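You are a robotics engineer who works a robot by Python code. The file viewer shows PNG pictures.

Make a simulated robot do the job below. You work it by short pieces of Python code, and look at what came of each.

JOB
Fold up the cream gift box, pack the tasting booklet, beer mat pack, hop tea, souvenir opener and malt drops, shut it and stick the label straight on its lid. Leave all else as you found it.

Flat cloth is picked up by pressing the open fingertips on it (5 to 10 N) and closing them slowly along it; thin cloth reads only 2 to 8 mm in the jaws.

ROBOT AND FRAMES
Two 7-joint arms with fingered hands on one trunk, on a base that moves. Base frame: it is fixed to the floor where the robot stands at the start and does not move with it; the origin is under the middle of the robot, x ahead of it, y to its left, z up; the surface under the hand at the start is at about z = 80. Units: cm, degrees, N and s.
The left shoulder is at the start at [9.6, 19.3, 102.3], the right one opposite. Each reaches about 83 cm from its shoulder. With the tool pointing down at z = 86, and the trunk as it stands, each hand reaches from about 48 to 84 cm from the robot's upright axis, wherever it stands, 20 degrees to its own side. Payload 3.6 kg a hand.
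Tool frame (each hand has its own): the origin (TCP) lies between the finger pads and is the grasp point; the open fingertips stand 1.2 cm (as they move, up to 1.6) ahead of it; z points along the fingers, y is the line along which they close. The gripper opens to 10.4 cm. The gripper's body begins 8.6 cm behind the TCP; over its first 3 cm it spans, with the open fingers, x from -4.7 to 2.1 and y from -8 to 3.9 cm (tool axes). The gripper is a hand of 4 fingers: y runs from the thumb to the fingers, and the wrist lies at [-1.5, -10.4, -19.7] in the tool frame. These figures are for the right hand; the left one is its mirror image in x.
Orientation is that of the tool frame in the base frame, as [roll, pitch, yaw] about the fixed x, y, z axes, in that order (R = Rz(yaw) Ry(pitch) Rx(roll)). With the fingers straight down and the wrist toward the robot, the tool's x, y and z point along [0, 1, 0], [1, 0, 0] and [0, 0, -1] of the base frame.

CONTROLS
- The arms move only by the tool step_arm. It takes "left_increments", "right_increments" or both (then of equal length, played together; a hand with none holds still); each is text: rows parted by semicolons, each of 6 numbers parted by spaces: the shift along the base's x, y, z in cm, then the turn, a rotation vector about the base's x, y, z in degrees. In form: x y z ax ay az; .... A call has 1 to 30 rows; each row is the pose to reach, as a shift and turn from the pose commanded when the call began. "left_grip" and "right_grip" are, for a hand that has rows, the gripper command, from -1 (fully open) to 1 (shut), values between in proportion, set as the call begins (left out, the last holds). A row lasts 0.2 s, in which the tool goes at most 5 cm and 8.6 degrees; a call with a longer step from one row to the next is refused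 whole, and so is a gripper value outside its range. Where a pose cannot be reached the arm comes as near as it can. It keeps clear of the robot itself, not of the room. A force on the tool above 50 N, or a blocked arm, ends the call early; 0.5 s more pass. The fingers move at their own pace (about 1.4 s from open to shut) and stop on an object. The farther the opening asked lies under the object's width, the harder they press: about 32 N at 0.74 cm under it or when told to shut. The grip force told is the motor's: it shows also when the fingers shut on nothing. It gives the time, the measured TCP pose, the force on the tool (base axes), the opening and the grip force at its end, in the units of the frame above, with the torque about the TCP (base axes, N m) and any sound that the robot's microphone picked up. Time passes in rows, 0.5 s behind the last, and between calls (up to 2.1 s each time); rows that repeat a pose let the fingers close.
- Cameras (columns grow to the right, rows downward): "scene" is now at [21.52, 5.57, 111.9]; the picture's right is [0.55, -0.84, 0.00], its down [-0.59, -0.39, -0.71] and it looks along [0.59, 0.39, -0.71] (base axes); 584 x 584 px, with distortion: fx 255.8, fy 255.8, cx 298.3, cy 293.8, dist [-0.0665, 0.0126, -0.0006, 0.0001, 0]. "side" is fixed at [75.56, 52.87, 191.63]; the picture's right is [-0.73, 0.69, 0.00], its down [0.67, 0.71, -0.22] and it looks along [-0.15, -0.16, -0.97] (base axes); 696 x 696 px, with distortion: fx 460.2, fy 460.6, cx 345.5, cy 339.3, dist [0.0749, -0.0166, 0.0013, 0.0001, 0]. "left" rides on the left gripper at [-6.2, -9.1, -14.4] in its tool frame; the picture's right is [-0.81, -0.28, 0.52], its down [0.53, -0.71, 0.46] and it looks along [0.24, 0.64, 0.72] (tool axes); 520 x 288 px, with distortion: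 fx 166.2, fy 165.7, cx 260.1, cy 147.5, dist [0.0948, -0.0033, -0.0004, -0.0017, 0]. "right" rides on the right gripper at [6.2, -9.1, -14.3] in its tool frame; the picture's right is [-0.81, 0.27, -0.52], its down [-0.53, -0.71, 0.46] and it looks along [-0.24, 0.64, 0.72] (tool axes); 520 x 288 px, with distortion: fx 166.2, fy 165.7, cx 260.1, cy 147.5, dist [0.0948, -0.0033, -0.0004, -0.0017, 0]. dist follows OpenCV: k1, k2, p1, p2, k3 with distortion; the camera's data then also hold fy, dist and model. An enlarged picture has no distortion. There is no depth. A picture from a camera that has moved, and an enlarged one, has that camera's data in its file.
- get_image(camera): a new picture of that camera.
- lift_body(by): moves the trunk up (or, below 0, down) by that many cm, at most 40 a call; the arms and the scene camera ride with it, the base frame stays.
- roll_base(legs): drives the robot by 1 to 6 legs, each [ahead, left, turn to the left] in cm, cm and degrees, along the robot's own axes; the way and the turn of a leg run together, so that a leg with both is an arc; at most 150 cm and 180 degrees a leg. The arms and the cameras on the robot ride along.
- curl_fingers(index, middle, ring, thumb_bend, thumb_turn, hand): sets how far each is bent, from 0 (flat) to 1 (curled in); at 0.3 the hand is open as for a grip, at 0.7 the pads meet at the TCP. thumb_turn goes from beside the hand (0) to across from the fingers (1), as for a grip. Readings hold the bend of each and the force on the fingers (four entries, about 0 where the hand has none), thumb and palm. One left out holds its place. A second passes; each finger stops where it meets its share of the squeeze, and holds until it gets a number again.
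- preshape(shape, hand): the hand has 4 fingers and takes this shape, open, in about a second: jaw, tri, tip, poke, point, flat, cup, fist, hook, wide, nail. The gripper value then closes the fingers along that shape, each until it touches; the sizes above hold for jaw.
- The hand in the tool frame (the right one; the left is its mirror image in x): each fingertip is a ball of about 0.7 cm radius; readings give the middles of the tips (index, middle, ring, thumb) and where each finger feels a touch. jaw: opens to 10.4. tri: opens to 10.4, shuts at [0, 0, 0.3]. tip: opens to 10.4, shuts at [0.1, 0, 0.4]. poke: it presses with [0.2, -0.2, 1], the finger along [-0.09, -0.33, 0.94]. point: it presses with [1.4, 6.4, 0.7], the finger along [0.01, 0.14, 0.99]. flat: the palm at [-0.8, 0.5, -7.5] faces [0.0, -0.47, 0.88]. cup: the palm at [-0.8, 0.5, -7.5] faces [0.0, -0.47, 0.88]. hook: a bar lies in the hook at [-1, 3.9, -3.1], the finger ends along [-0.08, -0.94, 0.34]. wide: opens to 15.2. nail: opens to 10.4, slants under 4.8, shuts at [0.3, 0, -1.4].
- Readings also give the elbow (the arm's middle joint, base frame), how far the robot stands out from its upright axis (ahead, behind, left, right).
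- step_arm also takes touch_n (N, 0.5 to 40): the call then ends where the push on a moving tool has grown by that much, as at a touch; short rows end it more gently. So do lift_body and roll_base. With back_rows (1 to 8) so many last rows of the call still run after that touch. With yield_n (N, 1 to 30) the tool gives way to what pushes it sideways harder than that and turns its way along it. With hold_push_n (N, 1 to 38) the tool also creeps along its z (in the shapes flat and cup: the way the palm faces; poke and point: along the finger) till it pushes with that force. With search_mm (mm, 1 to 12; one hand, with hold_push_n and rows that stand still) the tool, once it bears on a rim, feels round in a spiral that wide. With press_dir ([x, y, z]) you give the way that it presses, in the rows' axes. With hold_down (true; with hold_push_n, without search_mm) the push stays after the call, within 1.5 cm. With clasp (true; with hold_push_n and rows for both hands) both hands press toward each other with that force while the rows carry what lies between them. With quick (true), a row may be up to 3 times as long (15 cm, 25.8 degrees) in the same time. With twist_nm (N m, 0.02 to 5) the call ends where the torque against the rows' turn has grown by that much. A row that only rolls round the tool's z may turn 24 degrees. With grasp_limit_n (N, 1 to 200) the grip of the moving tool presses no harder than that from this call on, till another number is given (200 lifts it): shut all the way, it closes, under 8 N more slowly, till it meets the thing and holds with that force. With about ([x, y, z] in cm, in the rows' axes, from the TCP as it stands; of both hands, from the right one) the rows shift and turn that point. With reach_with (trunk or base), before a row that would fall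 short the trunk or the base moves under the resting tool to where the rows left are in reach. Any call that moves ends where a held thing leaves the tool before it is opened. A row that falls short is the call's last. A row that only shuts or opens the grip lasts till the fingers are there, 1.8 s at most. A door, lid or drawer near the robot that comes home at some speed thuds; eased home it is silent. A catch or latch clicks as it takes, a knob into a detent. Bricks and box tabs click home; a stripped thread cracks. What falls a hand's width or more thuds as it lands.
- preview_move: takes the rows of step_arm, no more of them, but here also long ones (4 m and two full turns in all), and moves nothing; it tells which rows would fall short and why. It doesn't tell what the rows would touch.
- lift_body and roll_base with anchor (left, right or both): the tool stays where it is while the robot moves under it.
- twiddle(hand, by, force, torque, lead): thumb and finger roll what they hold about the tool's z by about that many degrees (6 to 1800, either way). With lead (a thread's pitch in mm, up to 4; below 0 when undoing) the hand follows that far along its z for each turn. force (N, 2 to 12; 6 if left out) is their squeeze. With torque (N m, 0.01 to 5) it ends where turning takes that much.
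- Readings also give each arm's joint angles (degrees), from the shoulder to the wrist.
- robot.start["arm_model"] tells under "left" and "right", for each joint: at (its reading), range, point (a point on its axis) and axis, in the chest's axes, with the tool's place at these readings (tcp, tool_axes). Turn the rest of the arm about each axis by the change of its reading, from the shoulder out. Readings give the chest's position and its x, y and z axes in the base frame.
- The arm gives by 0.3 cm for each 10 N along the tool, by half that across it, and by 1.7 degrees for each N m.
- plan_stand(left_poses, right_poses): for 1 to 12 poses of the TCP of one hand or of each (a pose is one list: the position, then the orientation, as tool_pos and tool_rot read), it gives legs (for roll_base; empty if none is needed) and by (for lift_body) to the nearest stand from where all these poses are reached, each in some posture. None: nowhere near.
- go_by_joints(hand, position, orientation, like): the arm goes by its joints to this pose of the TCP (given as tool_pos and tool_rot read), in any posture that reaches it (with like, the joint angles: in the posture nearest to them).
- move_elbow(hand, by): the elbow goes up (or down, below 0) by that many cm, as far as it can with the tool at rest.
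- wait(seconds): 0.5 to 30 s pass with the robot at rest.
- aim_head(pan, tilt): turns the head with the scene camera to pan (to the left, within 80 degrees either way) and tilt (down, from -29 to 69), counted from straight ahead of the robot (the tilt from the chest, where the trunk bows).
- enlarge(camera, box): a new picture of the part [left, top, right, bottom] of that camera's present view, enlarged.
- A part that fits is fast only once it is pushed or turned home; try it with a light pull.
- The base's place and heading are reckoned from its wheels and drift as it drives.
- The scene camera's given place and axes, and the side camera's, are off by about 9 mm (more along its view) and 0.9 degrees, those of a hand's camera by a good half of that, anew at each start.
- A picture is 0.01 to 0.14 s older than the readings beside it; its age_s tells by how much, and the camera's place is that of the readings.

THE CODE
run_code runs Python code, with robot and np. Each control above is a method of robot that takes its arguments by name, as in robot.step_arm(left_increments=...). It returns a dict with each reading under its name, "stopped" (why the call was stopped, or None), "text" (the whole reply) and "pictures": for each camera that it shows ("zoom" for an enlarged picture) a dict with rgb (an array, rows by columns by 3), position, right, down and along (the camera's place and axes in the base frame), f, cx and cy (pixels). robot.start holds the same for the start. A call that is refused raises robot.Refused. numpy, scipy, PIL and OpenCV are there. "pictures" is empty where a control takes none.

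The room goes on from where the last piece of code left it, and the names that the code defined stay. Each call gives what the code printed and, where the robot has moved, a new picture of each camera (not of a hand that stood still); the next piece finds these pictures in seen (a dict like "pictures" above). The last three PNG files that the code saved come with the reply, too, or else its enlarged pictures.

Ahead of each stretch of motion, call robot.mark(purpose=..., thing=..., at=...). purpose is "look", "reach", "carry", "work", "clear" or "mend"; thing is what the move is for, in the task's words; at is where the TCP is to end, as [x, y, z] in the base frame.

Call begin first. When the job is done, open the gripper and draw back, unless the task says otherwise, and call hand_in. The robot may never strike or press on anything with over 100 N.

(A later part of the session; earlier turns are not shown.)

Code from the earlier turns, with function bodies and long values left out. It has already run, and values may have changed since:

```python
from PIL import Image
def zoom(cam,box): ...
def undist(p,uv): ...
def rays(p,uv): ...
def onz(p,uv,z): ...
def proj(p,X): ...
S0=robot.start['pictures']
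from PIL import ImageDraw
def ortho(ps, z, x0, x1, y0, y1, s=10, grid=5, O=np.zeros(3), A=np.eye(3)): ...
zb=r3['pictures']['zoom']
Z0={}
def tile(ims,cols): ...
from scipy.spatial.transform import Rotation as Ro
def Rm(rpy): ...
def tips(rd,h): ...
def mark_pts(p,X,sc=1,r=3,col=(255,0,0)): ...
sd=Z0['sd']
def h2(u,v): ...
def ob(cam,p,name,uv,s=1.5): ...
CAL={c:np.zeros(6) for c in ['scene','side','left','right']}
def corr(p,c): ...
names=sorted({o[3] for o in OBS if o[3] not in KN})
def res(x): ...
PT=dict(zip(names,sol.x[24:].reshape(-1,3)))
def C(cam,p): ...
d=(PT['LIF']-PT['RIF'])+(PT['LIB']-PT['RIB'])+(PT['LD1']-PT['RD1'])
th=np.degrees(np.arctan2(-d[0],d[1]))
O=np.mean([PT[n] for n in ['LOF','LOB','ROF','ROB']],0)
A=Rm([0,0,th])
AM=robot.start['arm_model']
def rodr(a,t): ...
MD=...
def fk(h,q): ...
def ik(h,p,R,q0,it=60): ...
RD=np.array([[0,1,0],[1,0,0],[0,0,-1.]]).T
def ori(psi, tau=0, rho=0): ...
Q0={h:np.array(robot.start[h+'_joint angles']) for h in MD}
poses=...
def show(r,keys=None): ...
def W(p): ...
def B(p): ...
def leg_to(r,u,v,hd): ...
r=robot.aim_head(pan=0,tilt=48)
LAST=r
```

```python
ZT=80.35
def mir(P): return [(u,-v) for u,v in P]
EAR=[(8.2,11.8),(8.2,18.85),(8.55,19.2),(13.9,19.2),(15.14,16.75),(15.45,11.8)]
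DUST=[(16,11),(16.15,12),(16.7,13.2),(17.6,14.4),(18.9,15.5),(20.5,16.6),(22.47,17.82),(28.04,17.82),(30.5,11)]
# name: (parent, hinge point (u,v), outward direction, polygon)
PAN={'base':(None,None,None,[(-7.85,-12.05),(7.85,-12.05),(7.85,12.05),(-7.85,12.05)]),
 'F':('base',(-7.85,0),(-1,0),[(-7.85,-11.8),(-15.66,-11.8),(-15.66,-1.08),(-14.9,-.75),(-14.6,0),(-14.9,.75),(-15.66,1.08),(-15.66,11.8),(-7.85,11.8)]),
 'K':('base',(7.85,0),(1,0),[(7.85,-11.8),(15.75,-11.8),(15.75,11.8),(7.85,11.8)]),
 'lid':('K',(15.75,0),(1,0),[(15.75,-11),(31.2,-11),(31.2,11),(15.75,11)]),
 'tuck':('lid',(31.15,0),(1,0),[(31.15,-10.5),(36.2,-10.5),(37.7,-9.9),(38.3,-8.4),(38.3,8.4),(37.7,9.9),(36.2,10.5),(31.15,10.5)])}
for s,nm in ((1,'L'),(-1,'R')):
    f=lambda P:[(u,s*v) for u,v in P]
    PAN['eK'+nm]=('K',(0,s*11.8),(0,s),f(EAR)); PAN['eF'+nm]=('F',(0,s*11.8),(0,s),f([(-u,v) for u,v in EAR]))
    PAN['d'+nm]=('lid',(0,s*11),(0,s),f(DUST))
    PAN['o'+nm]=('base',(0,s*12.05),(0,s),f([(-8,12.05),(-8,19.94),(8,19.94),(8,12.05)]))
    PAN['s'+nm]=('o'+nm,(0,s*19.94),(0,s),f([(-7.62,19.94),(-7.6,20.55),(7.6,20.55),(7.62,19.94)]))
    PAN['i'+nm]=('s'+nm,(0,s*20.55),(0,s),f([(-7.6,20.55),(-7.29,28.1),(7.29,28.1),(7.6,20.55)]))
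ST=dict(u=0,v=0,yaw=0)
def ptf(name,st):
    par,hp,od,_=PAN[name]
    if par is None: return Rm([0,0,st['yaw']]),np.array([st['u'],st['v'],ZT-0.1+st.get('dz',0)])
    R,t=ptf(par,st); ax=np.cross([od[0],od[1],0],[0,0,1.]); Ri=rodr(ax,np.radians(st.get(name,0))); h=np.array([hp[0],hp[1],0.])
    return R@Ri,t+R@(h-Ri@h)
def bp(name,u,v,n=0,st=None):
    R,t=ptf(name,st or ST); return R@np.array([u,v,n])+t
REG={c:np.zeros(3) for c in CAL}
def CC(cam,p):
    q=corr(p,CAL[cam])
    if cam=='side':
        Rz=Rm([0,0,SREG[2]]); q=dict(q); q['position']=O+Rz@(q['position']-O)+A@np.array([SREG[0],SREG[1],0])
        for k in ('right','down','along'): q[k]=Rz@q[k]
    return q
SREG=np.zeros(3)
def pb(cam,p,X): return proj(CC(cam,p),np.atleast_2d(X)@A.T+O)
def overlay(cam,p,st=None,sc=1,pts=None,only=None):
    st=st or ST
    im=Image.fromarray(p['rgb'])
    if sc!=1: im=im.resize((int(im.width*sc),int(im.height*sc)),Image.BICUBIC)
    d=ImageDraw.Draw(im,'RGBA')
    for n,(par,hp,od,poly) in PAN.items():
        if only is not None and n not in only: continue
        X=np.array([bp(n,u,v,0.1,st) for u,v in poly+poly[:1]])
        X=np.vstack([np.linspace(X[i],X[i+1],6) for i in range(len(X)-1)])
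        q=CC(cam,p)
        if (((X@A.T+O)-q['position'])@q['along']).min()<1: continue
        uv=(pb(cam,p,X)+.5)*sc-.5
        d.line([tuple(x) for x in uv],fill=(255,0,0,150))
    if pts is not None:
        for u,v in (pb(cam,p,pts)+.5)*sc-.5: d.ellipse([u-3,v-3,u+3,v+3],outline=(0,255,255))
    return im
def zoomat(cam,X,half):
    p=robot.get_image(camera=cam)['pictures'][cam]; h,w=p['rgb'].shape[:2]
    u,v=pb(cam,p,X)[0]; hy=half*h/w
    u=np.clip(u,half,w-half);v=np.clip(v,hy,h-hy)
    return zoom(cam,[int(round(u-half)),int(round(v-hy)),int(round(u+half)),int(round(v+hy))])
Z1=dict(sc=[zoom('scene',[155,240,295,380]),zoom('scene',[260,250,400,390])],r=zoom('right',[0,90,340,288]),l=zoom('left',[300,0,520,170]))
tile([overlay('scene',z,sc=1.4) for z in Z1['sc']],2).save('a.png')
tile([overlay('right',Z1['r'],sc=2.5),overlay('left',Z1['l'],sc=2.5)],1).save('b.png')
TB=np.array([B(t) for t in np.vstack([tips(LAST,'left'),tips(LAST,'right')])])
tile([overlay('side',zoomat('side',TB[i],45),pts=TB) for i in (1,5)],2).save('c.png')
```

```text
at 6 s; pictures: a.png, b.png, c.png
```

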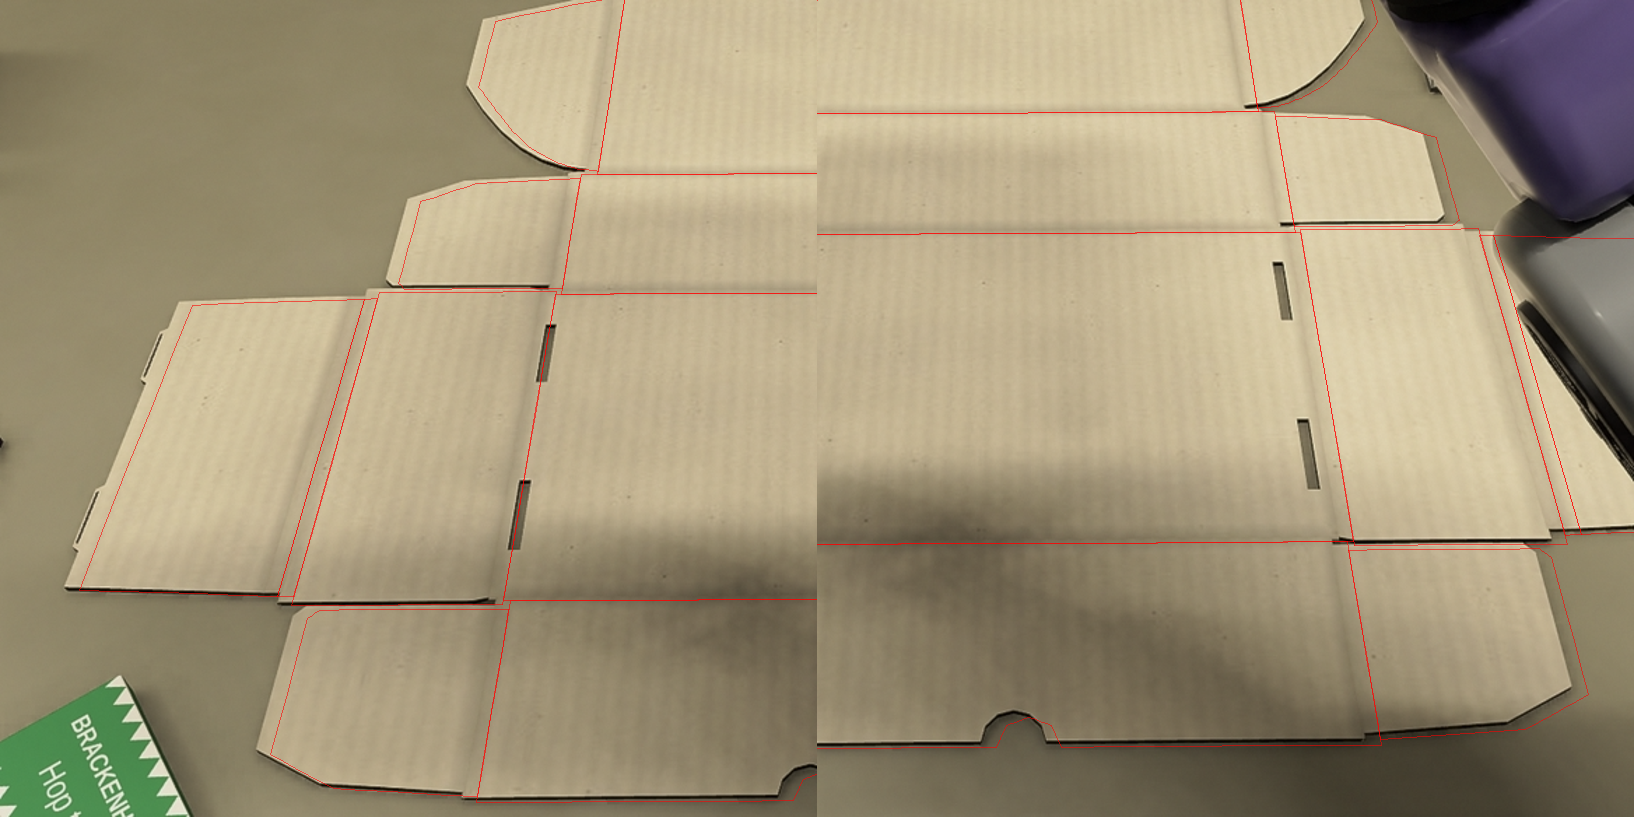

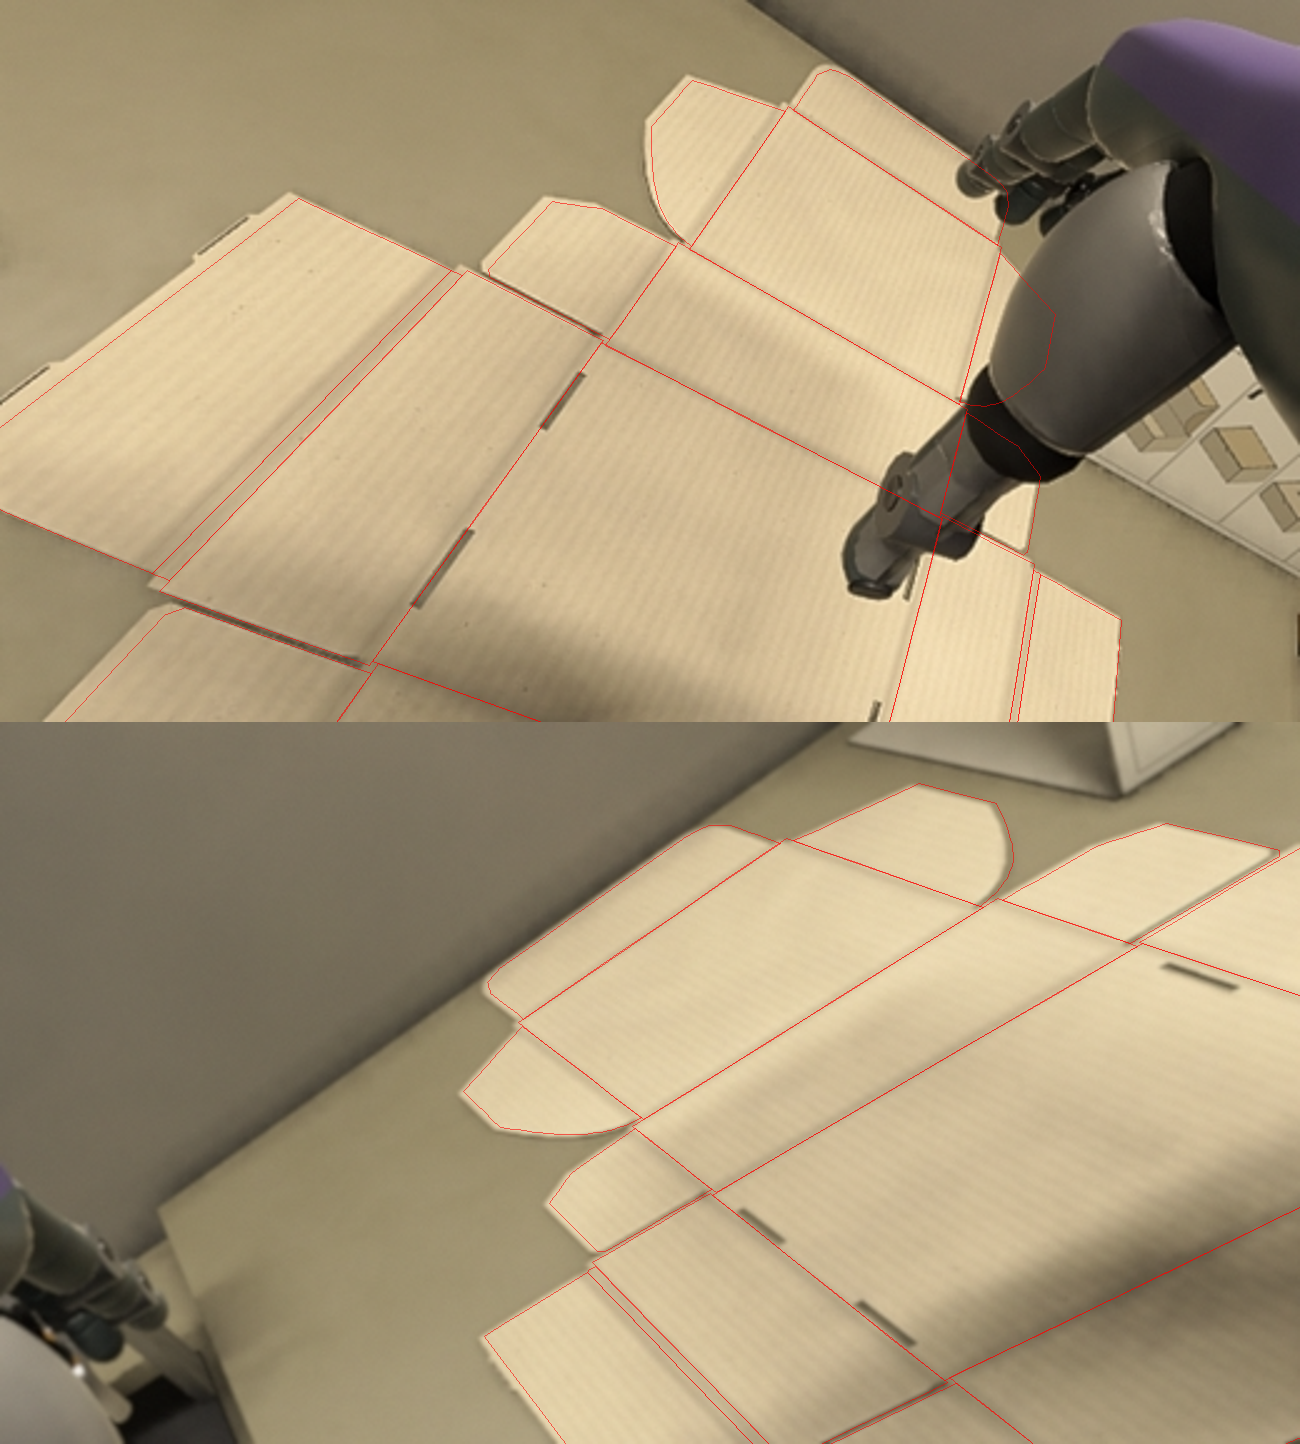

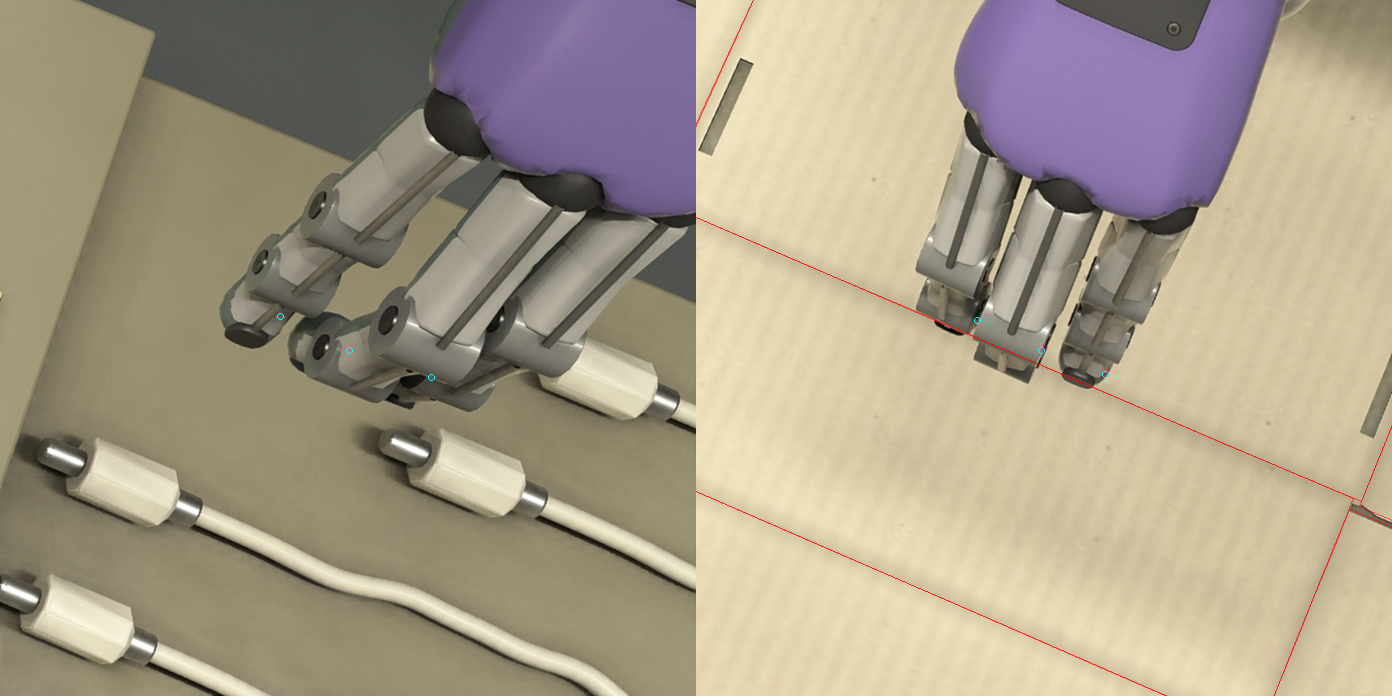

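```python
O0=O.copy();A0=A.copy();th0=th
O=O0+A0@np.array([0.08,0.55,0]); th=th0+0.08; A=Rm([0,0,th])
def CC(cam,p):
    q=corr(p,CAL[cam])
    if cam=='side':
        M=A@A0.T; q=dict(q); q['position']=O+M@(q['position']-O0)
        for k in ('right','down','along'): q[k]=M@q[k]
    return q
from scipy.spatial.transform import Slerp
from scipy.ndimage import gaussian_filter1d
def pose(h,r=None):
    r=r or LAST; return B(r[h+'_tool_pos']),A.T@Rm(r[h+'_tool_rot'])
def tipsB(h,r=None):
    p,R=pose(h,r); return np.array((r or LAST)[h+'_fingertips'])@R.T+p
def plan(h,wps,v=4.0,w=7.0,smooth=0.6,start=None):
    # wps: (pos,R[,cm per row]); returns a function of s in 0..1 and the number of rows needed
    p0,R0=start or pose(h); P=[p0];Rs=[R0];c=[0]
    for wp in wps:
        p=np.array(wp[0],float);R=wp[1] if wp[1] is not None else Rs[-1];vv=wp[2] if len(wp)>2 else v
        c.append(c[-1]+max(np.linalg.norm(p-P[-1])/vv,np.degrees(Ro.from_matrix(R@Rs[-1].T).magnitude())/w,1e-3));P.append(p);Rs.append(R)
    c=np.array(c);P=np.array(P);sl=Slerp(c,Ro.from_matrix(np.array(Rs)))
    tt=np.linspace(0,c[-1],400);PP=np.stack([np.interp(tt,c,P[:,k]) for k in range(3)],1)
    if smooth>0 and len(wps)>1:
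        sg=min(smooth/(c[-1]/399),60);pad=np.vstack([2*PP[0]-PP[:0:-1],PP,2*PP[-1]-PP[-2::-1]])
        PP=gaussian_filter1d(pad,sg,axis=0)[399:799]
    def f(s):
        t=float(np.clip(s,0,1))*c[-1]
        return np.array([np.interp(t,tt,PP[:,k]) for k in range(3)]),sl(min(t,c[-1])).as_matrix()
    return f,c[-1],(p0,R0)
def rows_of(ps,st):
    p0,R0=st
    return '; '.join(' '.join('%.3f'%x for x in np.r_[A@(p-p0),np.degrees(A@Ro.from_matrix(R@R0.T).as_rotvec())]) for p,R in ps)
def easing(n,on=True):
    wv=np.ones(n)
    if on and n>=4: wv[0]=0.55;wv[-1]=0.5
    return np.cumsum(wv)/wv.sum()
def brief(r,hs=('left','right')):
    if r.get('stopped'): print('STOPPED:',r['stopped'])
    for h in hs:
        p,R=pose(h,r)
        print(h,'p',np.round(p,2),'y',np.round(R[:,1],2),'z',np.round(R[:,2],2),'F',np.round(np.array(r[h+'_force'])@A,1),'w',r[h+'_gripper_width'],'g',r[h+'_grasp_force'],'ff',r[h+'_finger forces'],'q',np.round(r[h+'_joint angles']).astype(int).tolist())
    known=('time_s','left_','right_','trunk travel','robot x','stands out','chest ','head pan')
    ex=[l for l in r['text'].split('\n') if not l.startswith(known) or 'touch' in l or 'mean' in l]
    if ex: print('  |',' | '.join(ex))
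def move(left=None,right=None,v=4.0,w=7.0,smooth=0.6,hold=0,preview=False,ease=True,quiet=False,starts={},**kw):
    global LAST
    pl={h:plan(h,x,v,w,smooth,starts.get(h)) for h,x in (('left',left),('right',right)) if x}
    cm=max(x[1] for x in pl.values()); n=max(1,int(np.ceil(cm+(0.95 if ease and cm>2.1 else 0)-1e-6)))
    ss=list(easing(n,ease))+[1]*hold
    seq={h:[x[0](s) for s in ss] for h,x in pl.items()}
    if preview:
        k=int(np.ceil(len(ss)/30)); idx=list(range(len(ss)-1,-1,-k))[::-1]
        r=robot.preview_move(**{h+'_increments':rows_of([seq[h][i] for i in idx],pl[h][2]) for h in pl}); print(len(ss),'rows:',r['text']); return r
    st={h:pl[h][2] for h in pl}
    for i in range(0,len(ss),30):
        r=robot.step_arm(**{h+'_increments':rows_of(seq[h][i:i+30],st[h]) for h in pl},**kw); LAST=r
        if r.get('stopped'): break
        st={h:seq[h][min(i+29,len(ss)-1)] for h in pl}
    if not quiet: brief(r)
    return r
def rel(h,ds,**kw):
    global LAST
    rows='; '.join(' '.join('%.3f'%x for x in np.r_[A@np.array(d[:3],float),A@np.array(d[3:] if len(d)>3 else [0,0,0],float)]) for d in ds)
    r=robot.step_arm(**{h+'_increments':rows},**kw);LAST=r;brief(r,(h,));return r
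def gw(w): return float(np.clip(1-2*w/10.4,-1,1))
def mk(purpose,thing,p): robot.mark(purpose=purpose,thing=thing,at=np.round(W(p),1).tolist())
def shape(s,h):
    global LAST
    LAST=robot.preshape(shape=s,hand=h); print(h,s,LAST[h+'_fingertips'],LAST[h+'_bend'],LAST[h+'_gripper_width'])
brief(LAST)
move(left=[((-15.5,12,92),ori(-5,3)),((-15.2,8,84.5),ori(0,5))],right=[((2,-6,90),ori(35,0)),((1.5,-7,83),ori(40,0))],preview=True)
```

```text
left p [-10.77  38.71 112.88] y [1. 0. 0.] z [ 0.  0. -1.] F [-0.2 -0.2  0.5] w 10.37 g 0.0 ff [0.1, 0.0, 0.2, 0.0, 0.1, 0.0] q [51, 95, 8, 115, 92, -82, 26]
right p [  4.37   2.52 105.58] y [ 1.  0. -0.] z [-0. -0. -1.] F [-0.2  1.2 -0.5] w 10.39 g 0.0 ff [0.1, 0.1, 0.0, 0.1, 0.0, 0.1] q [95, -3, -36, 91, 16, -115, 41]
12 rows: left hand would fall short: row 6, 7, 8, 9, 10, 11, 12 (row 6: joint 4 at its end (1 is at the shoulder); short by 2.0 cm and 1.0 degrees; another posture of the arm reaches the last pose; with reach_with the robot looks for a place from which the rows are in reach)
left fingertips at the last pose, as now bent (base frame): [[46.8, 43.6, 84.6], [46.2, 45.2, 84.5], [45.6, 46.8, 84.9], [35.8, 39.5, 83.7]]
right fingertips at the last pose, as now bent (base frame): [[64.5, 40.0, 82.8], [66.0, 39.3, 82.7], [67.6, 38.5, 83.1], [59.8, 29.2, 82.9]]
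at 6 s; pictures: scene, side
```

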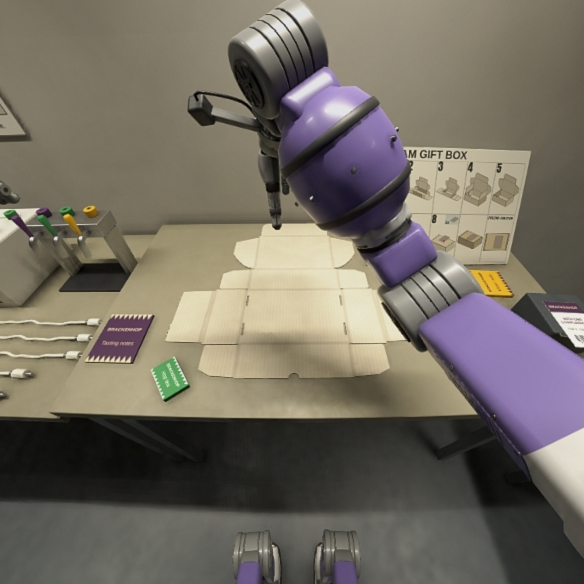

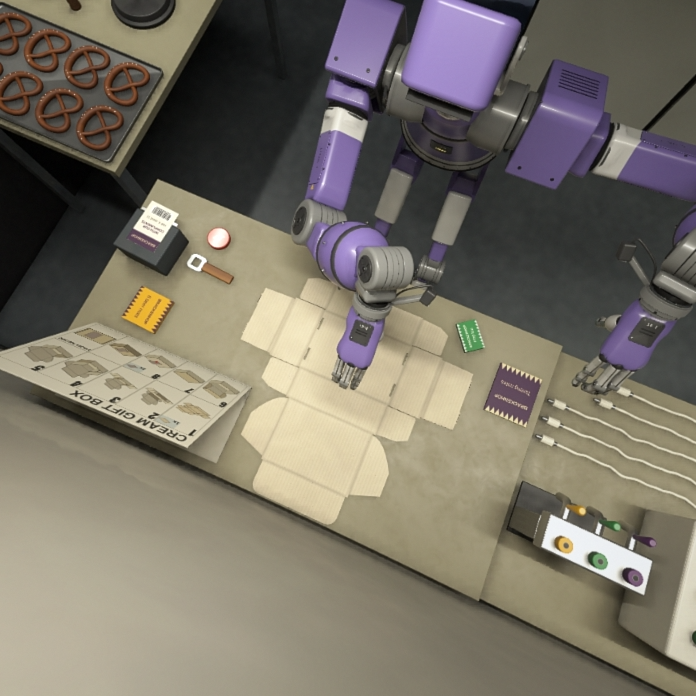

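```python
def chest(r=None):
    r=r or LAST; return B(r['chest position']),A.T@np.array(r['chest axes']).T
def ikB(h,p,R,du=0,dv=0,dz=0,q0=None):
    pc,Rc=chest(); pc=pc+[du,dv,dz]
    q,e,mg,pts=ik(h,Rc.T@(np.array(p,float)-pc),Rc.T@R,q0 if q0 is not None else QN[h])
    return q,e,mg,pts@Rc.T+pc
QN={'left':np.array([51,60,8,100,90,-70,25.]),'right':np.array([51,60,-8,100,-90,-70,-25.])}
print(chest())
for h in MD:
    t,Rt,pts,_=fk(h,np.array(LAST[h+'_joint angles'])); pc,Rc=chest(); print(h,np.round(Rc@t+pc-pose(h)[0],2), np.round((pts-t)@Rt,1))
tests=[('left',(-14,8,81.4),ori(0,5)),('left',(-14,8,81.4),ori(-25,5)),('left',(-10,8,88),ori(0,5)),('left',(-10,8,88),ori(-25,5)),('left',(27,16,81.4),ori(0,-3)),('left',(27,16,81.4),ori(-20,-3)),('left',(27,16,81.4),ori(0,15)),('left',(2,16,100),ori(0,20)),
('left',(0,26,81),ori(-90,5)),('left',(0,12,83),ori(-90,0)),('left',(-10,17,84),ori(-45,0)),('left',(10,17,84),ori(-60,0)),('right',(1.5,-7,81.3),ori(40,0))]
for du in (-4,0,4,7,10):
    out=[]
    for h,p,R in tests:
        q,e,mg,pts=ikB(h,p,R,du); out.append('%4d'%mg if e<0.3 else ' X%2d'%min(e,99))
    print(du,' '.join(out))
for h,p,R in tests:
    q,e,mg,pts=ikB(h,p,R,0); print(np.round(q),np.round(pts[3]))
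```

```text
(array([-48.21496379,  -0.26149975, 116.56      ]), array([[ 0.8732706 , -0.00292943,  0.48720162],
       [ 0.00258027,  1.00002125,  0.00142209],
       [-0.4872    ,  0.        ,  0.8733    ]]))
left [ 0.06  0.14 -0.02] [[-26.6 -35.8  -2.7]
 [-19.8 -35.8  -2.7]
 [-10.5 -36.1  -3.5]
 [ 11.2 -34.4  -6.7]
 [  9.9 -26.1 -11.4]
 [  1.5 -10.4 -19.7]
 [  1.5  -7.1 -15.3]]
right [-0.04  0.    0.2 ] [[-15.1 -50.8  -9.7]
 [-21.9 -50.8  -9.8]
 [-21.4 -42.3  -5.9]
 [-18.7 -21.5   0.8]
 [-13.1 -16.1  -5. ]
 [ -1.5 -10.4 -19.7]
 [ -1.5  -7.1 -15.3]]
-4   13   13   15   16  X11  X13  X 5   26   27   35   27   38   31
0    6    6    7    8  X 7  X 8  X 1   16   30   37   19   43   31
4    0    0    0    0  X 2  X 3   37    8   32   38   11   44   29
7  X 2  X 3  X 4  X 4   34   22   42    1   34   39    5   44   28
10  X 6  X 8  X 7  X 9   42   42   45  X 3   35   36    0   44   22
[ 42.  31. -48. 137.  -4. -96.  54.] [-39.  33.  89.]
[ 42.  41. -42. 137.  17. -77.  36.] [-39.  38.  92.]
[ 86.  42. -76. 137.  24. -97.  82.] [-25.  38. 102.]
[ 67.  46. -52. 136.  32. -80.  45.] [-31.  40.  98.]
[100.   7. -67.  21.  51. -47.  18.] [-17.  20. 106.]
[ 99.   7. -60.  19.  63. -48. -14.] [-17.  21. 106.]
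[101.   0. -94.   3.  85. -20.  10.] [-17.  16. 106.]
[ 85.  50. -51. 127.  28. -85.  60.] [-27.  41. 105.]
[ 78.  44. -44.  64. 100. -85. -85.] [-27.  39. 102.]
[ 81.  36. -51.  80.  89. -78. -60.] [-24.  35. 101.]
[ 47.  54. -28. 125.  59. -67.  -0.] [-38.  44.  98.]
[ 85.  30. -43.  62.  77. -71. -46.] [-22.  33. 102.]
[ 56.  12. -20.  98.  31. -83. -14.] [-30. -25.  89.]
at 6 s; pictures: none, as the robot has not moved
```

```python
Lw=[((-6,24,99),ori(-8,2)),((-9,12,88),ori(-5,4)),((-15,8,83.5),ori(0,5))]
Rw=[((2.5,-6,91),ori(30,0)),((1.5,-7,83),ori(40,0))]
r=move(left=Lw,right=Rw,preview=True)
if 'fall short' not in r['text'] or 'no row' in r['text']:
    mk('reach','cream gift box',(-15,8,83.5))
    shape('poke','right'); shape('nail','left')
    move(left=Lw,right=Rw,left_grip=gw(4.2))
    print(LAST['left_fingertips'],LAST['left_bend'],LAST['right_fingertips'])
```

```text
13 rows: every row is in reach
left fingertips at the last pose, as now bent (base frame): [[46.9, 43.7, 83.6], [46.4, 45.3, 83.5], [45.8, 46.9, 83.9], [36.0, 39.6, 82.7]]
right fingertips at the last pose, as now bent (base frame): [[64.5, 40.0, 82.8], [66.0, 39.3, 82.7], [67.6, 38.5, 83.1], [59.8, 29.2, 82.9]]
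right poke [[0.23, 0.57, 0.5], [-0.91, -0.32, -4.49], [-2.56, -0.64, -5.18], [0.99, 0.09, -3.8]] [0.67, 0.92, 0.93, 1.0, 0.96] 0.0
left nail [[0.0, 5.75, 0.17], [0.84, -0.28, -4.27], [2.52, -0.78, -5.18], [0.02, -5.9, 0.27]] [0.31, 0.9, 0.92, 0.3, 0.97] 9.75
left p [-15.06   8.25  83.68] y [1.   0.   0.09] z [ 0.09 -0.   -1.  ] F [ 0.  -0.2 -0.2] w 4.29 g 0.0 ff [0.1, 0.0, 0.0, 0.1, 0.1, 0.1] q [-56, 147, 51, 142, 24, -86, 124]
right p [ 1.44 -7.03 83.19] y [0.77 0.64 0.  ] z [ 0.  0. -1.] F [-0.4 -0.9 -0.2] w 0.0 g 0.1 ff [0.0, 0.1, 0.1, 0.0, 0.0, 0.1] q [69, 30, -43, 101, 45, -72, 5]
  | left joints allow a turn about the tool's z of: [160.0, -10.0] | right joints allow a turn about the tool's z of: [120.0, -120.0]
[[-0.11, 2.76, -1.34], [0.92, -0.35, -4.78], [2.46, -0.71, -5.58], [-0.05, -2.88, -1.5]] [0.63, 0.93, 0.95, 0.41, 1.0] [[0.24, -0.01, 0.32], [-0.9, -0.43, -4.65], [-2.46, -0.67, -5.64], [0.62, -0.33, -4.1]]
at 12 s; pictures: scene, right, left, side
```

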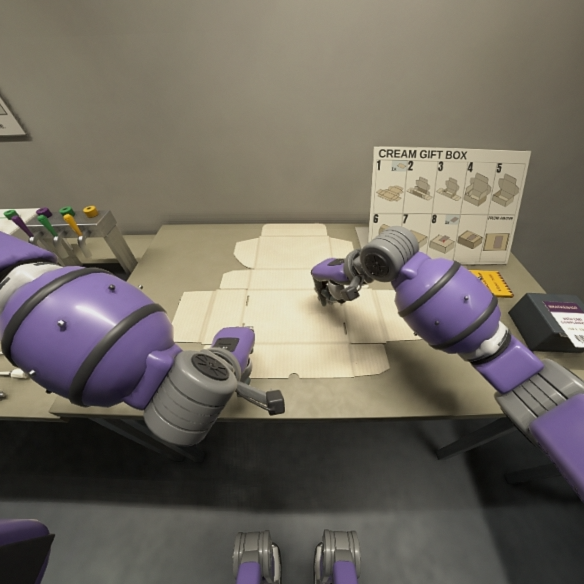

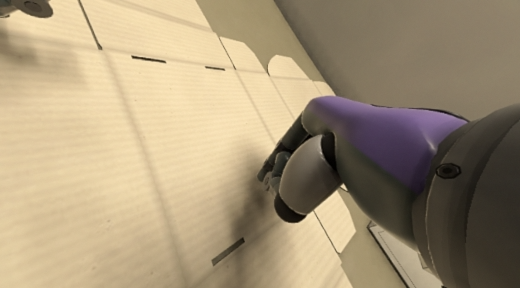

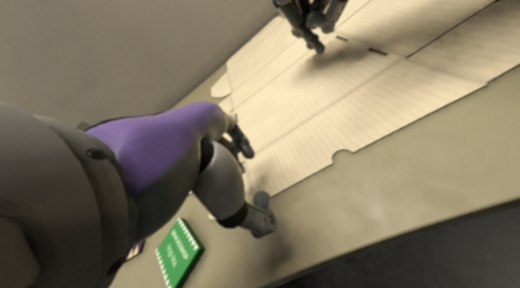

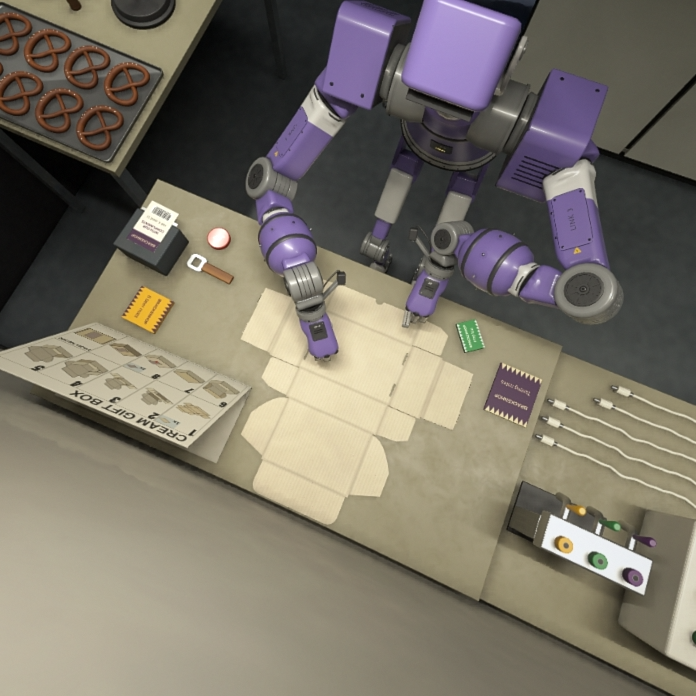

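```python
tl=tipsB('left');print(tl, B(LAST['left_elbow']))
z1=zoomat('left',tl[3],45);z2=zoomat('left',tl[0],45);z3=zoomat('right',tl[3],50);z4=zoomat('left',tipsB('right')[0],45)
tile([overlay(c,z,sc=1.8,pts=np.vstack([tl,tipsB('right')])) for c,z in (('left',z1),('left',z2),('right',z3),('left',z4))],2).save('a.png')
print(LAST['text'])
```

```text
[[-12.43061917   8.15175261  85.25564033]
 [-15.83090094   9.17967972  88.40969324]
 [-16.2626914   10.7200546   89.17258396]
 [-18.06322068   8.19861344  84.92336888]] [-18.99570889  34.16496744 115.63      ]
time_s: 11.7
left_tool_pos: [41.17, 42.08, 83.68]
left_tool_rot: [175.0, 0.1, 113.4]
left_force: [0.1, -0.2, -0.2]
left_wrist_torque: [0.0, 0.01, 0.05]
left_gripper_width: 4.29
left_grasp_force: 0.0
left_shape: nail
left_bend: [0.63, 0.93, 0.95, 0.41, 1.0]
left_finger forces: [0.1, 0.0, 0.0, 0.1, 0.1, 0.1]
left_fingertips: [[-0.11, 2.76, -1.34], [0.92, -0.35, -4.78], [2.46, -0.71, -5.58], [-0.05, -2.88, -1.5]]
left_joint angles: [-56.4, 146.6, 50.6, 142.1, 23.5, -86.1, 123.7]
left_elbow: [27.32, 64.33, 115.63]
right_tool_pos: [62.37, 34.56, 83.19]
right_tool_rot: [180.0, 0.0, 153.3]
right_force: [0.0, -1.0, -0.2]
right_wrist_torque: [0.01, 0.02, 0.03]
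right_gripper_width: 0.0
right_grasp_force: 0.1
right_shape: poke
right_bend: [0.71, 0.93, 0.95, 1.0, 1.0]
right_finger forces: [0.0, 0.1, 0.1, 0.0, 0.0, 0.1]
right_fingertips: [[0.24, -0.01, 0.32], [-0.9, -0.43, -4.65], [-2.46, -0.67, -5.64], [0.62, -0.33, -4.1]]
right_joint angles: [68.6, 29.5, -42.6, 100.7, 45.4, -72.5, 5.3]
right_elbow: [46.75, -0.92, 95.09]
left joints allow a turn about the tool's z of: [160.0, -10.0]
right joints allow a turn about the tool's z of: [120.0, -120.0]
trunk travel left (down, up): [-38.8, 14.8]
robot x, y, heading: [9.23, 18.53, 23.6]
stands out: [60.5, 26.2, 42.0, 40.6]
chest position: [14.06, 21.17, 116.57]
chest axes: [[0.8013, 0.3475, -0.487], [-0.3979, 0.9174, -0.0001], [0.4467, 0.1938, 0.8734]]
head pan, tilt: [0.0, 48.0]
at 12 s; pictures: a.png
```

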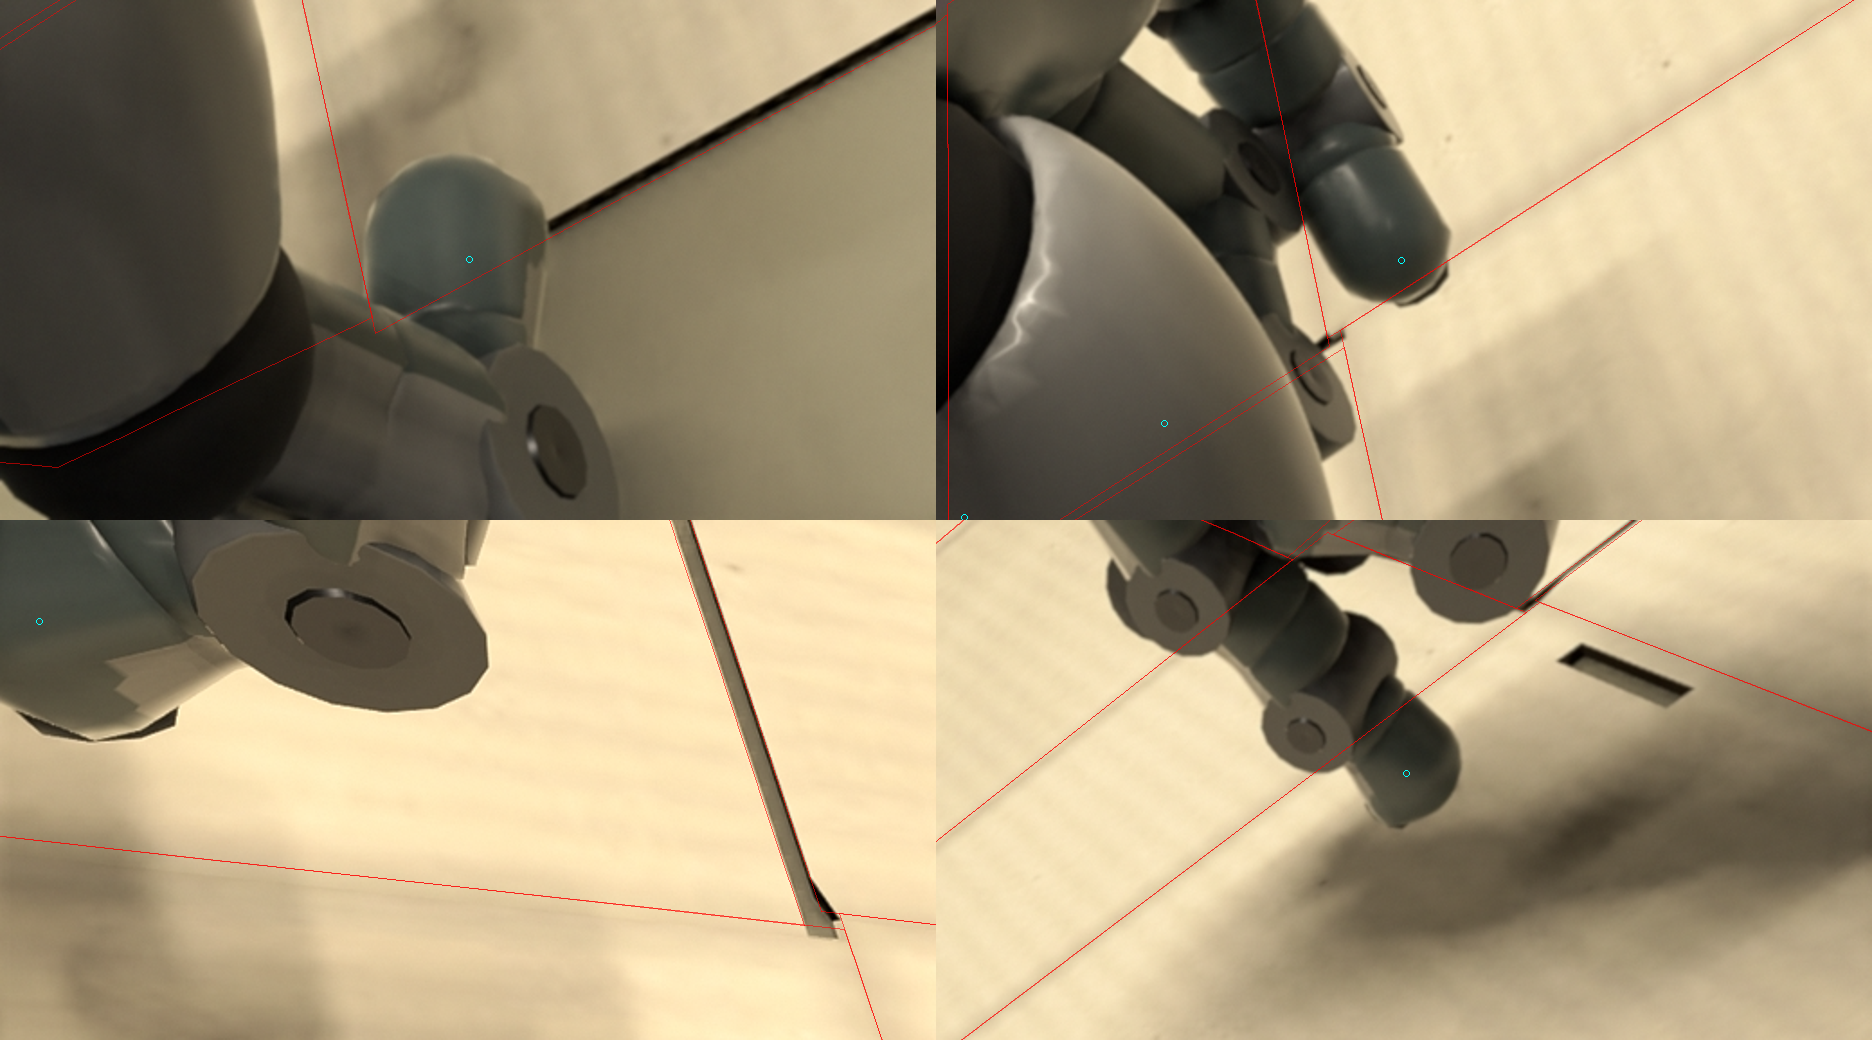

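```python
mk('work','cream gift box',(1.5,-7,81.2))
r=rel('right',[(0,0,-0.9),(0,0,-1.5),(0,0,-1.7),(0,0,-1.7),(0,0,-1.7),(0,0,-1.7)],hold_push_n=10,hold_down=True,press_dir=[0,0,-1])
print(tipsB('right')[0])
mk('reach','cream gift box',(-14.1,8.2,79.7))
r=rel('left',[(0.5,0,-1.6),(0.9,0,-3.0),(0.9,0,-3.6),(0.9,0,-3.8),(0.9,0,-3.8),(0.9,0,-3.8),(0.9,0,-3.8)],hold_push_n=3,press_dir=[0,0,-1])
tl=tipsB('left');print(tl);print(r['text'])
z1=zoomat('left',tl[3],45);z3=zoomat('right',tl[3],50)
tile([overlay(c,z,sc=1.8,pts=tl) for c,z in (('left',z1),('right',z3))],2).save('a.png')
```

```text
right p [ 1.47 -7.   81.37] y [0.77 0.64 0.01] z [ 0.01  0.01 -1.  ] F [ 2.  -1.3 10.1] w 0.0 g 0.1 ff [10.1, 0.0, 0.1, 0.1, 0.1, 0.1] q [67, 29, -43, 99, 44, -69, 4]
  | left_mean force: [0.03, 0.01, -0.04] | right_mean force: [1.93, 0.18, 13.45] | right_touch: [[0.49, 0.13, 1.0], -, -, -] | right joints allow a turn about the tool's z of: [130.0, -110.0]
[ 1.10940614 -6.9442216  81.16791325]
left p [-14.06   8.32  79.46] y [ 1.   -0.    0.08] z [ 0.08 -0.   -1.  ] F [0.1 0.5 3.9] w 4.22 g 0.0 ff [0.0, 0.1, 0.1, 0.0, 3.6, 0.0] q [-62, 148, 48, 136, 18, -83, 124]
  | left_mean force: [-1.28, 0.17, 4.09] | left_touch: [-, -, -, [0.34, -3.11, -0.6]] | right_mean force: [1.68, -0.97, 10.02] | right_touch: [[0.47, 0.07, 1.06], -, -, -] | left joints allow a turn about the tool's z of: [150.0, 0.0]
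[[-11.41698202   8.21225666  81.02662571]
 [-14.80261126   9.25757741  84.19070838]
 [-15.22634551  10.80078111  84.95239837]
 [-17.05051145   8.2782687   80.71391399]]
time_s: 15.0
left_tool_pos: [42.07, 42.54, 79.46]
left_tool_rot: [175.2, 0.2, 113.2]
left_force: [-0.1, 0.5, 3.9]
left_mean force: [-1.28, 0.17, 4.09]
left_wrist_torque: [-0.07, 0.11, -0.01]
left_gripper_width: 4.22
left_grasp_force: 0.0
left_shape: nail
left_bend: [0.63, 0.93, 0.95, 0.42, 1.0]
left_finger forces: [0.0, 0.1, 0.1, 0.0, 3.6, 0.0]
left_fingertips: [[-0.11, 2.76, -1.34], [0.92, -0.35, -4.78], [2.46, -0.71, -5.58], [-0.05, -2.88, -1.5]]
left_touch: [-, -, -, [0.34, -3.11, -0.6]]
left_joint angles: [-62.1, 147.8, 48.3, 135.5, 17.8, -83.0, 123.9]
left_elbow: [27.33, 63.86, 112.98]
right_tool_pos: [62.4, 34.63, 81.37]
right_tool_rot: [179.5, 0.0, 153.2]
right_force: [0.9, -0.5, 10.4]
right_mean force: [1.68, -0.97, 10.02]
right_still pressing with: 10
right_wrist_torque: [0.01, 0.05, 0.01]
right_gripper_width: 0.0
right_grasp_force: 0.0
right_shape: poke
right_bend: [0.72, 0.93, 0.95, 1.0, 1.0]
right_finger forces: [10.5, 0.1, 0.0, 0.0, 0.0, 0.0]
right_fingertips: [[0.27, -0.09, 0.24], [-0.9, -0.43, -4.65], [-2.46, -0.67, -5.64], [0.62, -0.33, -4.1]]
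right_touch: [[0.47, 0.07, 1.06], -, -, -]
right_joint angles: [67.0, 29.1, -43.0, 98.7, 44.3, -69.4, 4.2]
right_elbow: [46.18, -0.45, 94.54]
left joints allow a turn about the tool's z of: [150.0, 0.0]
trunk travel left (down, up): [-38.8, 14.8]
robot x, y, heading: [9.23, 18.53, 23.6]
stands out: [60.7, 26.2, 41.5, 40.4]
chest position: [14.02, 21.14, 116.56]
chest axes: [[0.8014, 0.3476, -0.4867], [-0.3979, 0.9174, -0.0001], [0.4465, 0.1937, 0.8736]]
head pan, tilt: [0.0, 48.0]
at 15 s; pictures: scene, right, left, side, a.png
```

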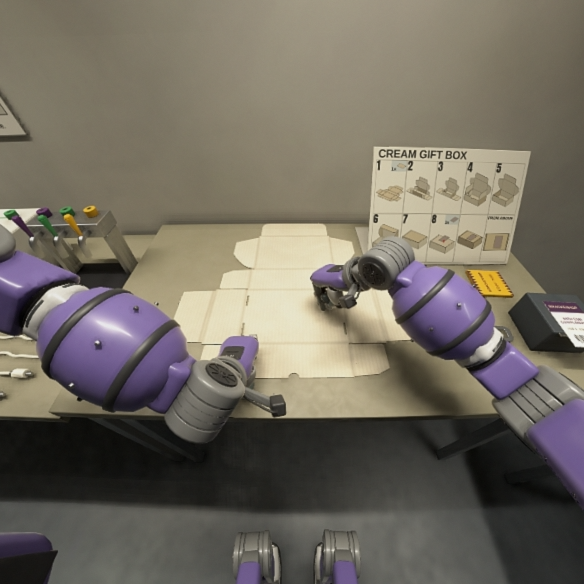

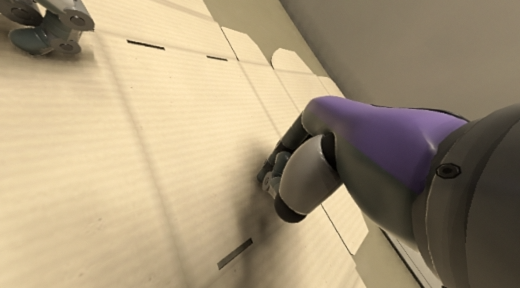

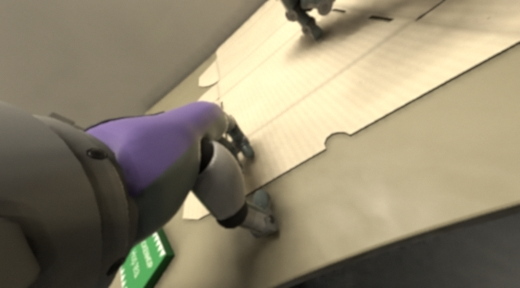

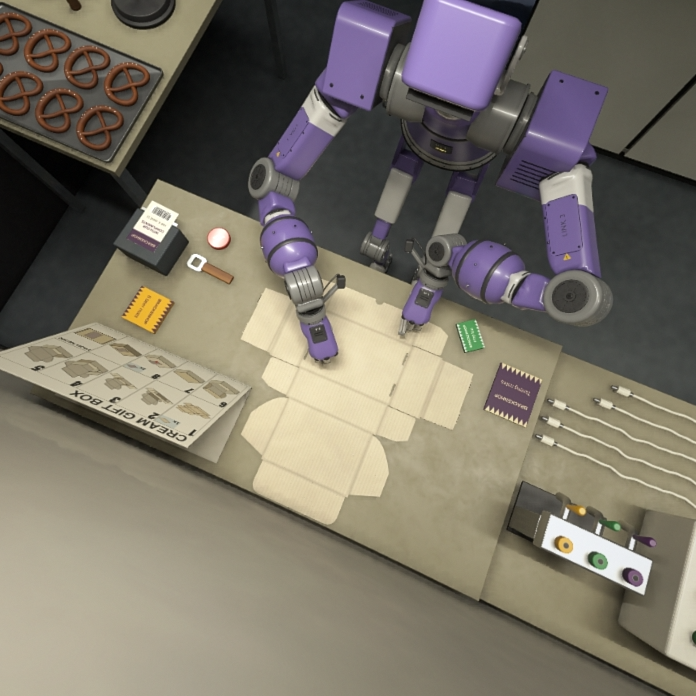

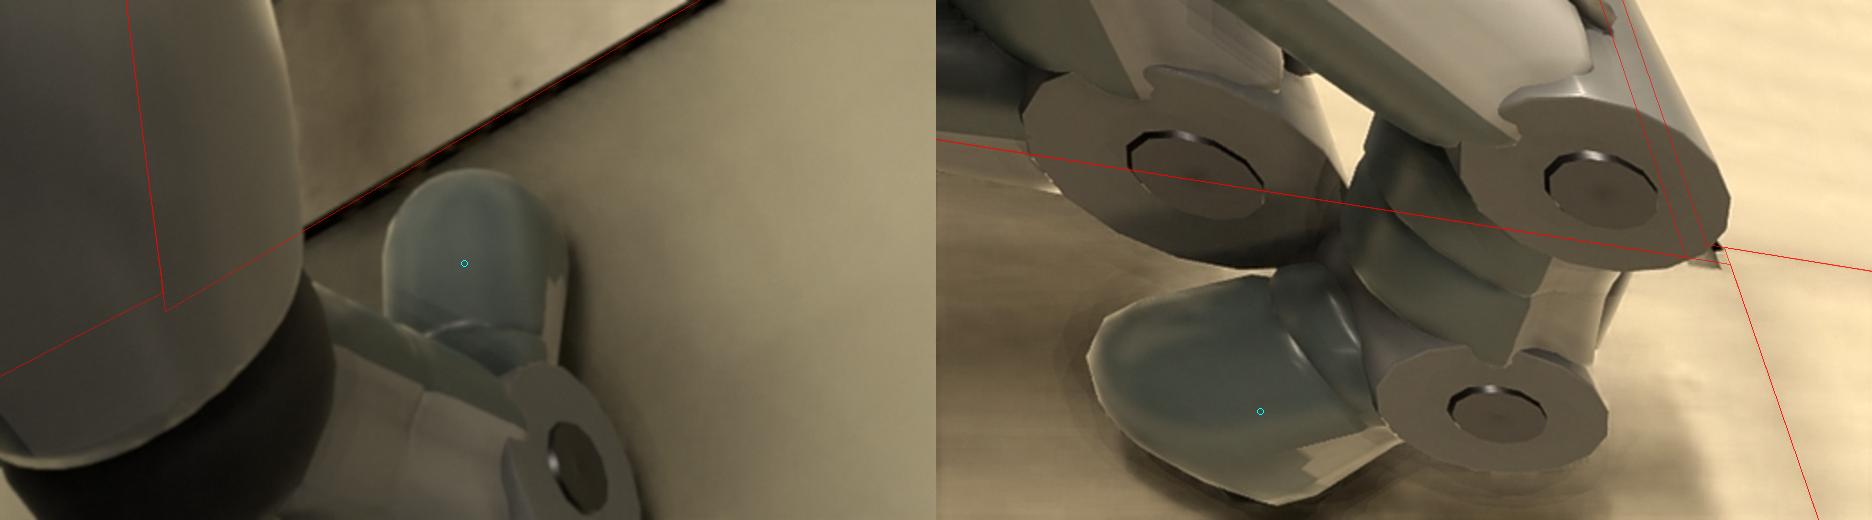

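```python
mk('work','cream gift box',(-13.0,8.3,79.5))
r=rel('left',[(0.25*i,0,0) for i in (1,2,3,4,4.4)],hold_push_n=3,press_dir=[0,0,-1])
tl=tipsB('left');print(tl);brief(r,('right',))
z1=zoomat('left',tl[3],60);z3=zoomat('right',tl[3],60)
tile([overlay(c,z,sc=1.8,pts=tl) for c,z in (('left',z1),('right',z3))],2).save('a.png')
```

```text
left p [-13.2    8.41  79.65] y [ 1.   -0.    0.08] z [ 0.08 -0.   -1.  ] F [-2.2 -0.3  2.9] w 4.23 g 0.0 ff [0.0, 0.0, 0.0, 0.1, 3.3, 0.0] q [-61, 148, 49, 134, 19, -81, 123]
  | left_touch: [-, -, -, [0.18, -2.92, -0.72]] | right_touch: [[0.69, -0.74, 0.69], -, -, -] | left joints allow a turn about the tool's z of: [150.0, 0.0]
[[-10.5593318    8.30173967  81.21201884]
 [-13.93942719   9.34707406  84.38200798]
 [-14.361822    10.89027866  85.14443975]
 [-16.17451158   8.18780436  80.92137343]]
right p [ 1.43 -6.88 81.01] y [0.77 0.64 0.01] z [ 0.    0.01 -1.  ] F [2.7 1.5 8.9] w 0.0 g 0.1 ff [8.8, 0.0, 0.0, 0.1, 0.0, 0.1] q [67, 29, -43, 98, 44, -69, 4]
  | left_touch: [-, -, -, [0.18, -2.92, -0.72]] | right_touch: [[0.69, -0.74, 0.69], -, -, -] | left joints allow a turn about the tool's z of: [150.0, 0.0]
at 16 s; pictures: scene, right, left, side, a.png
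```

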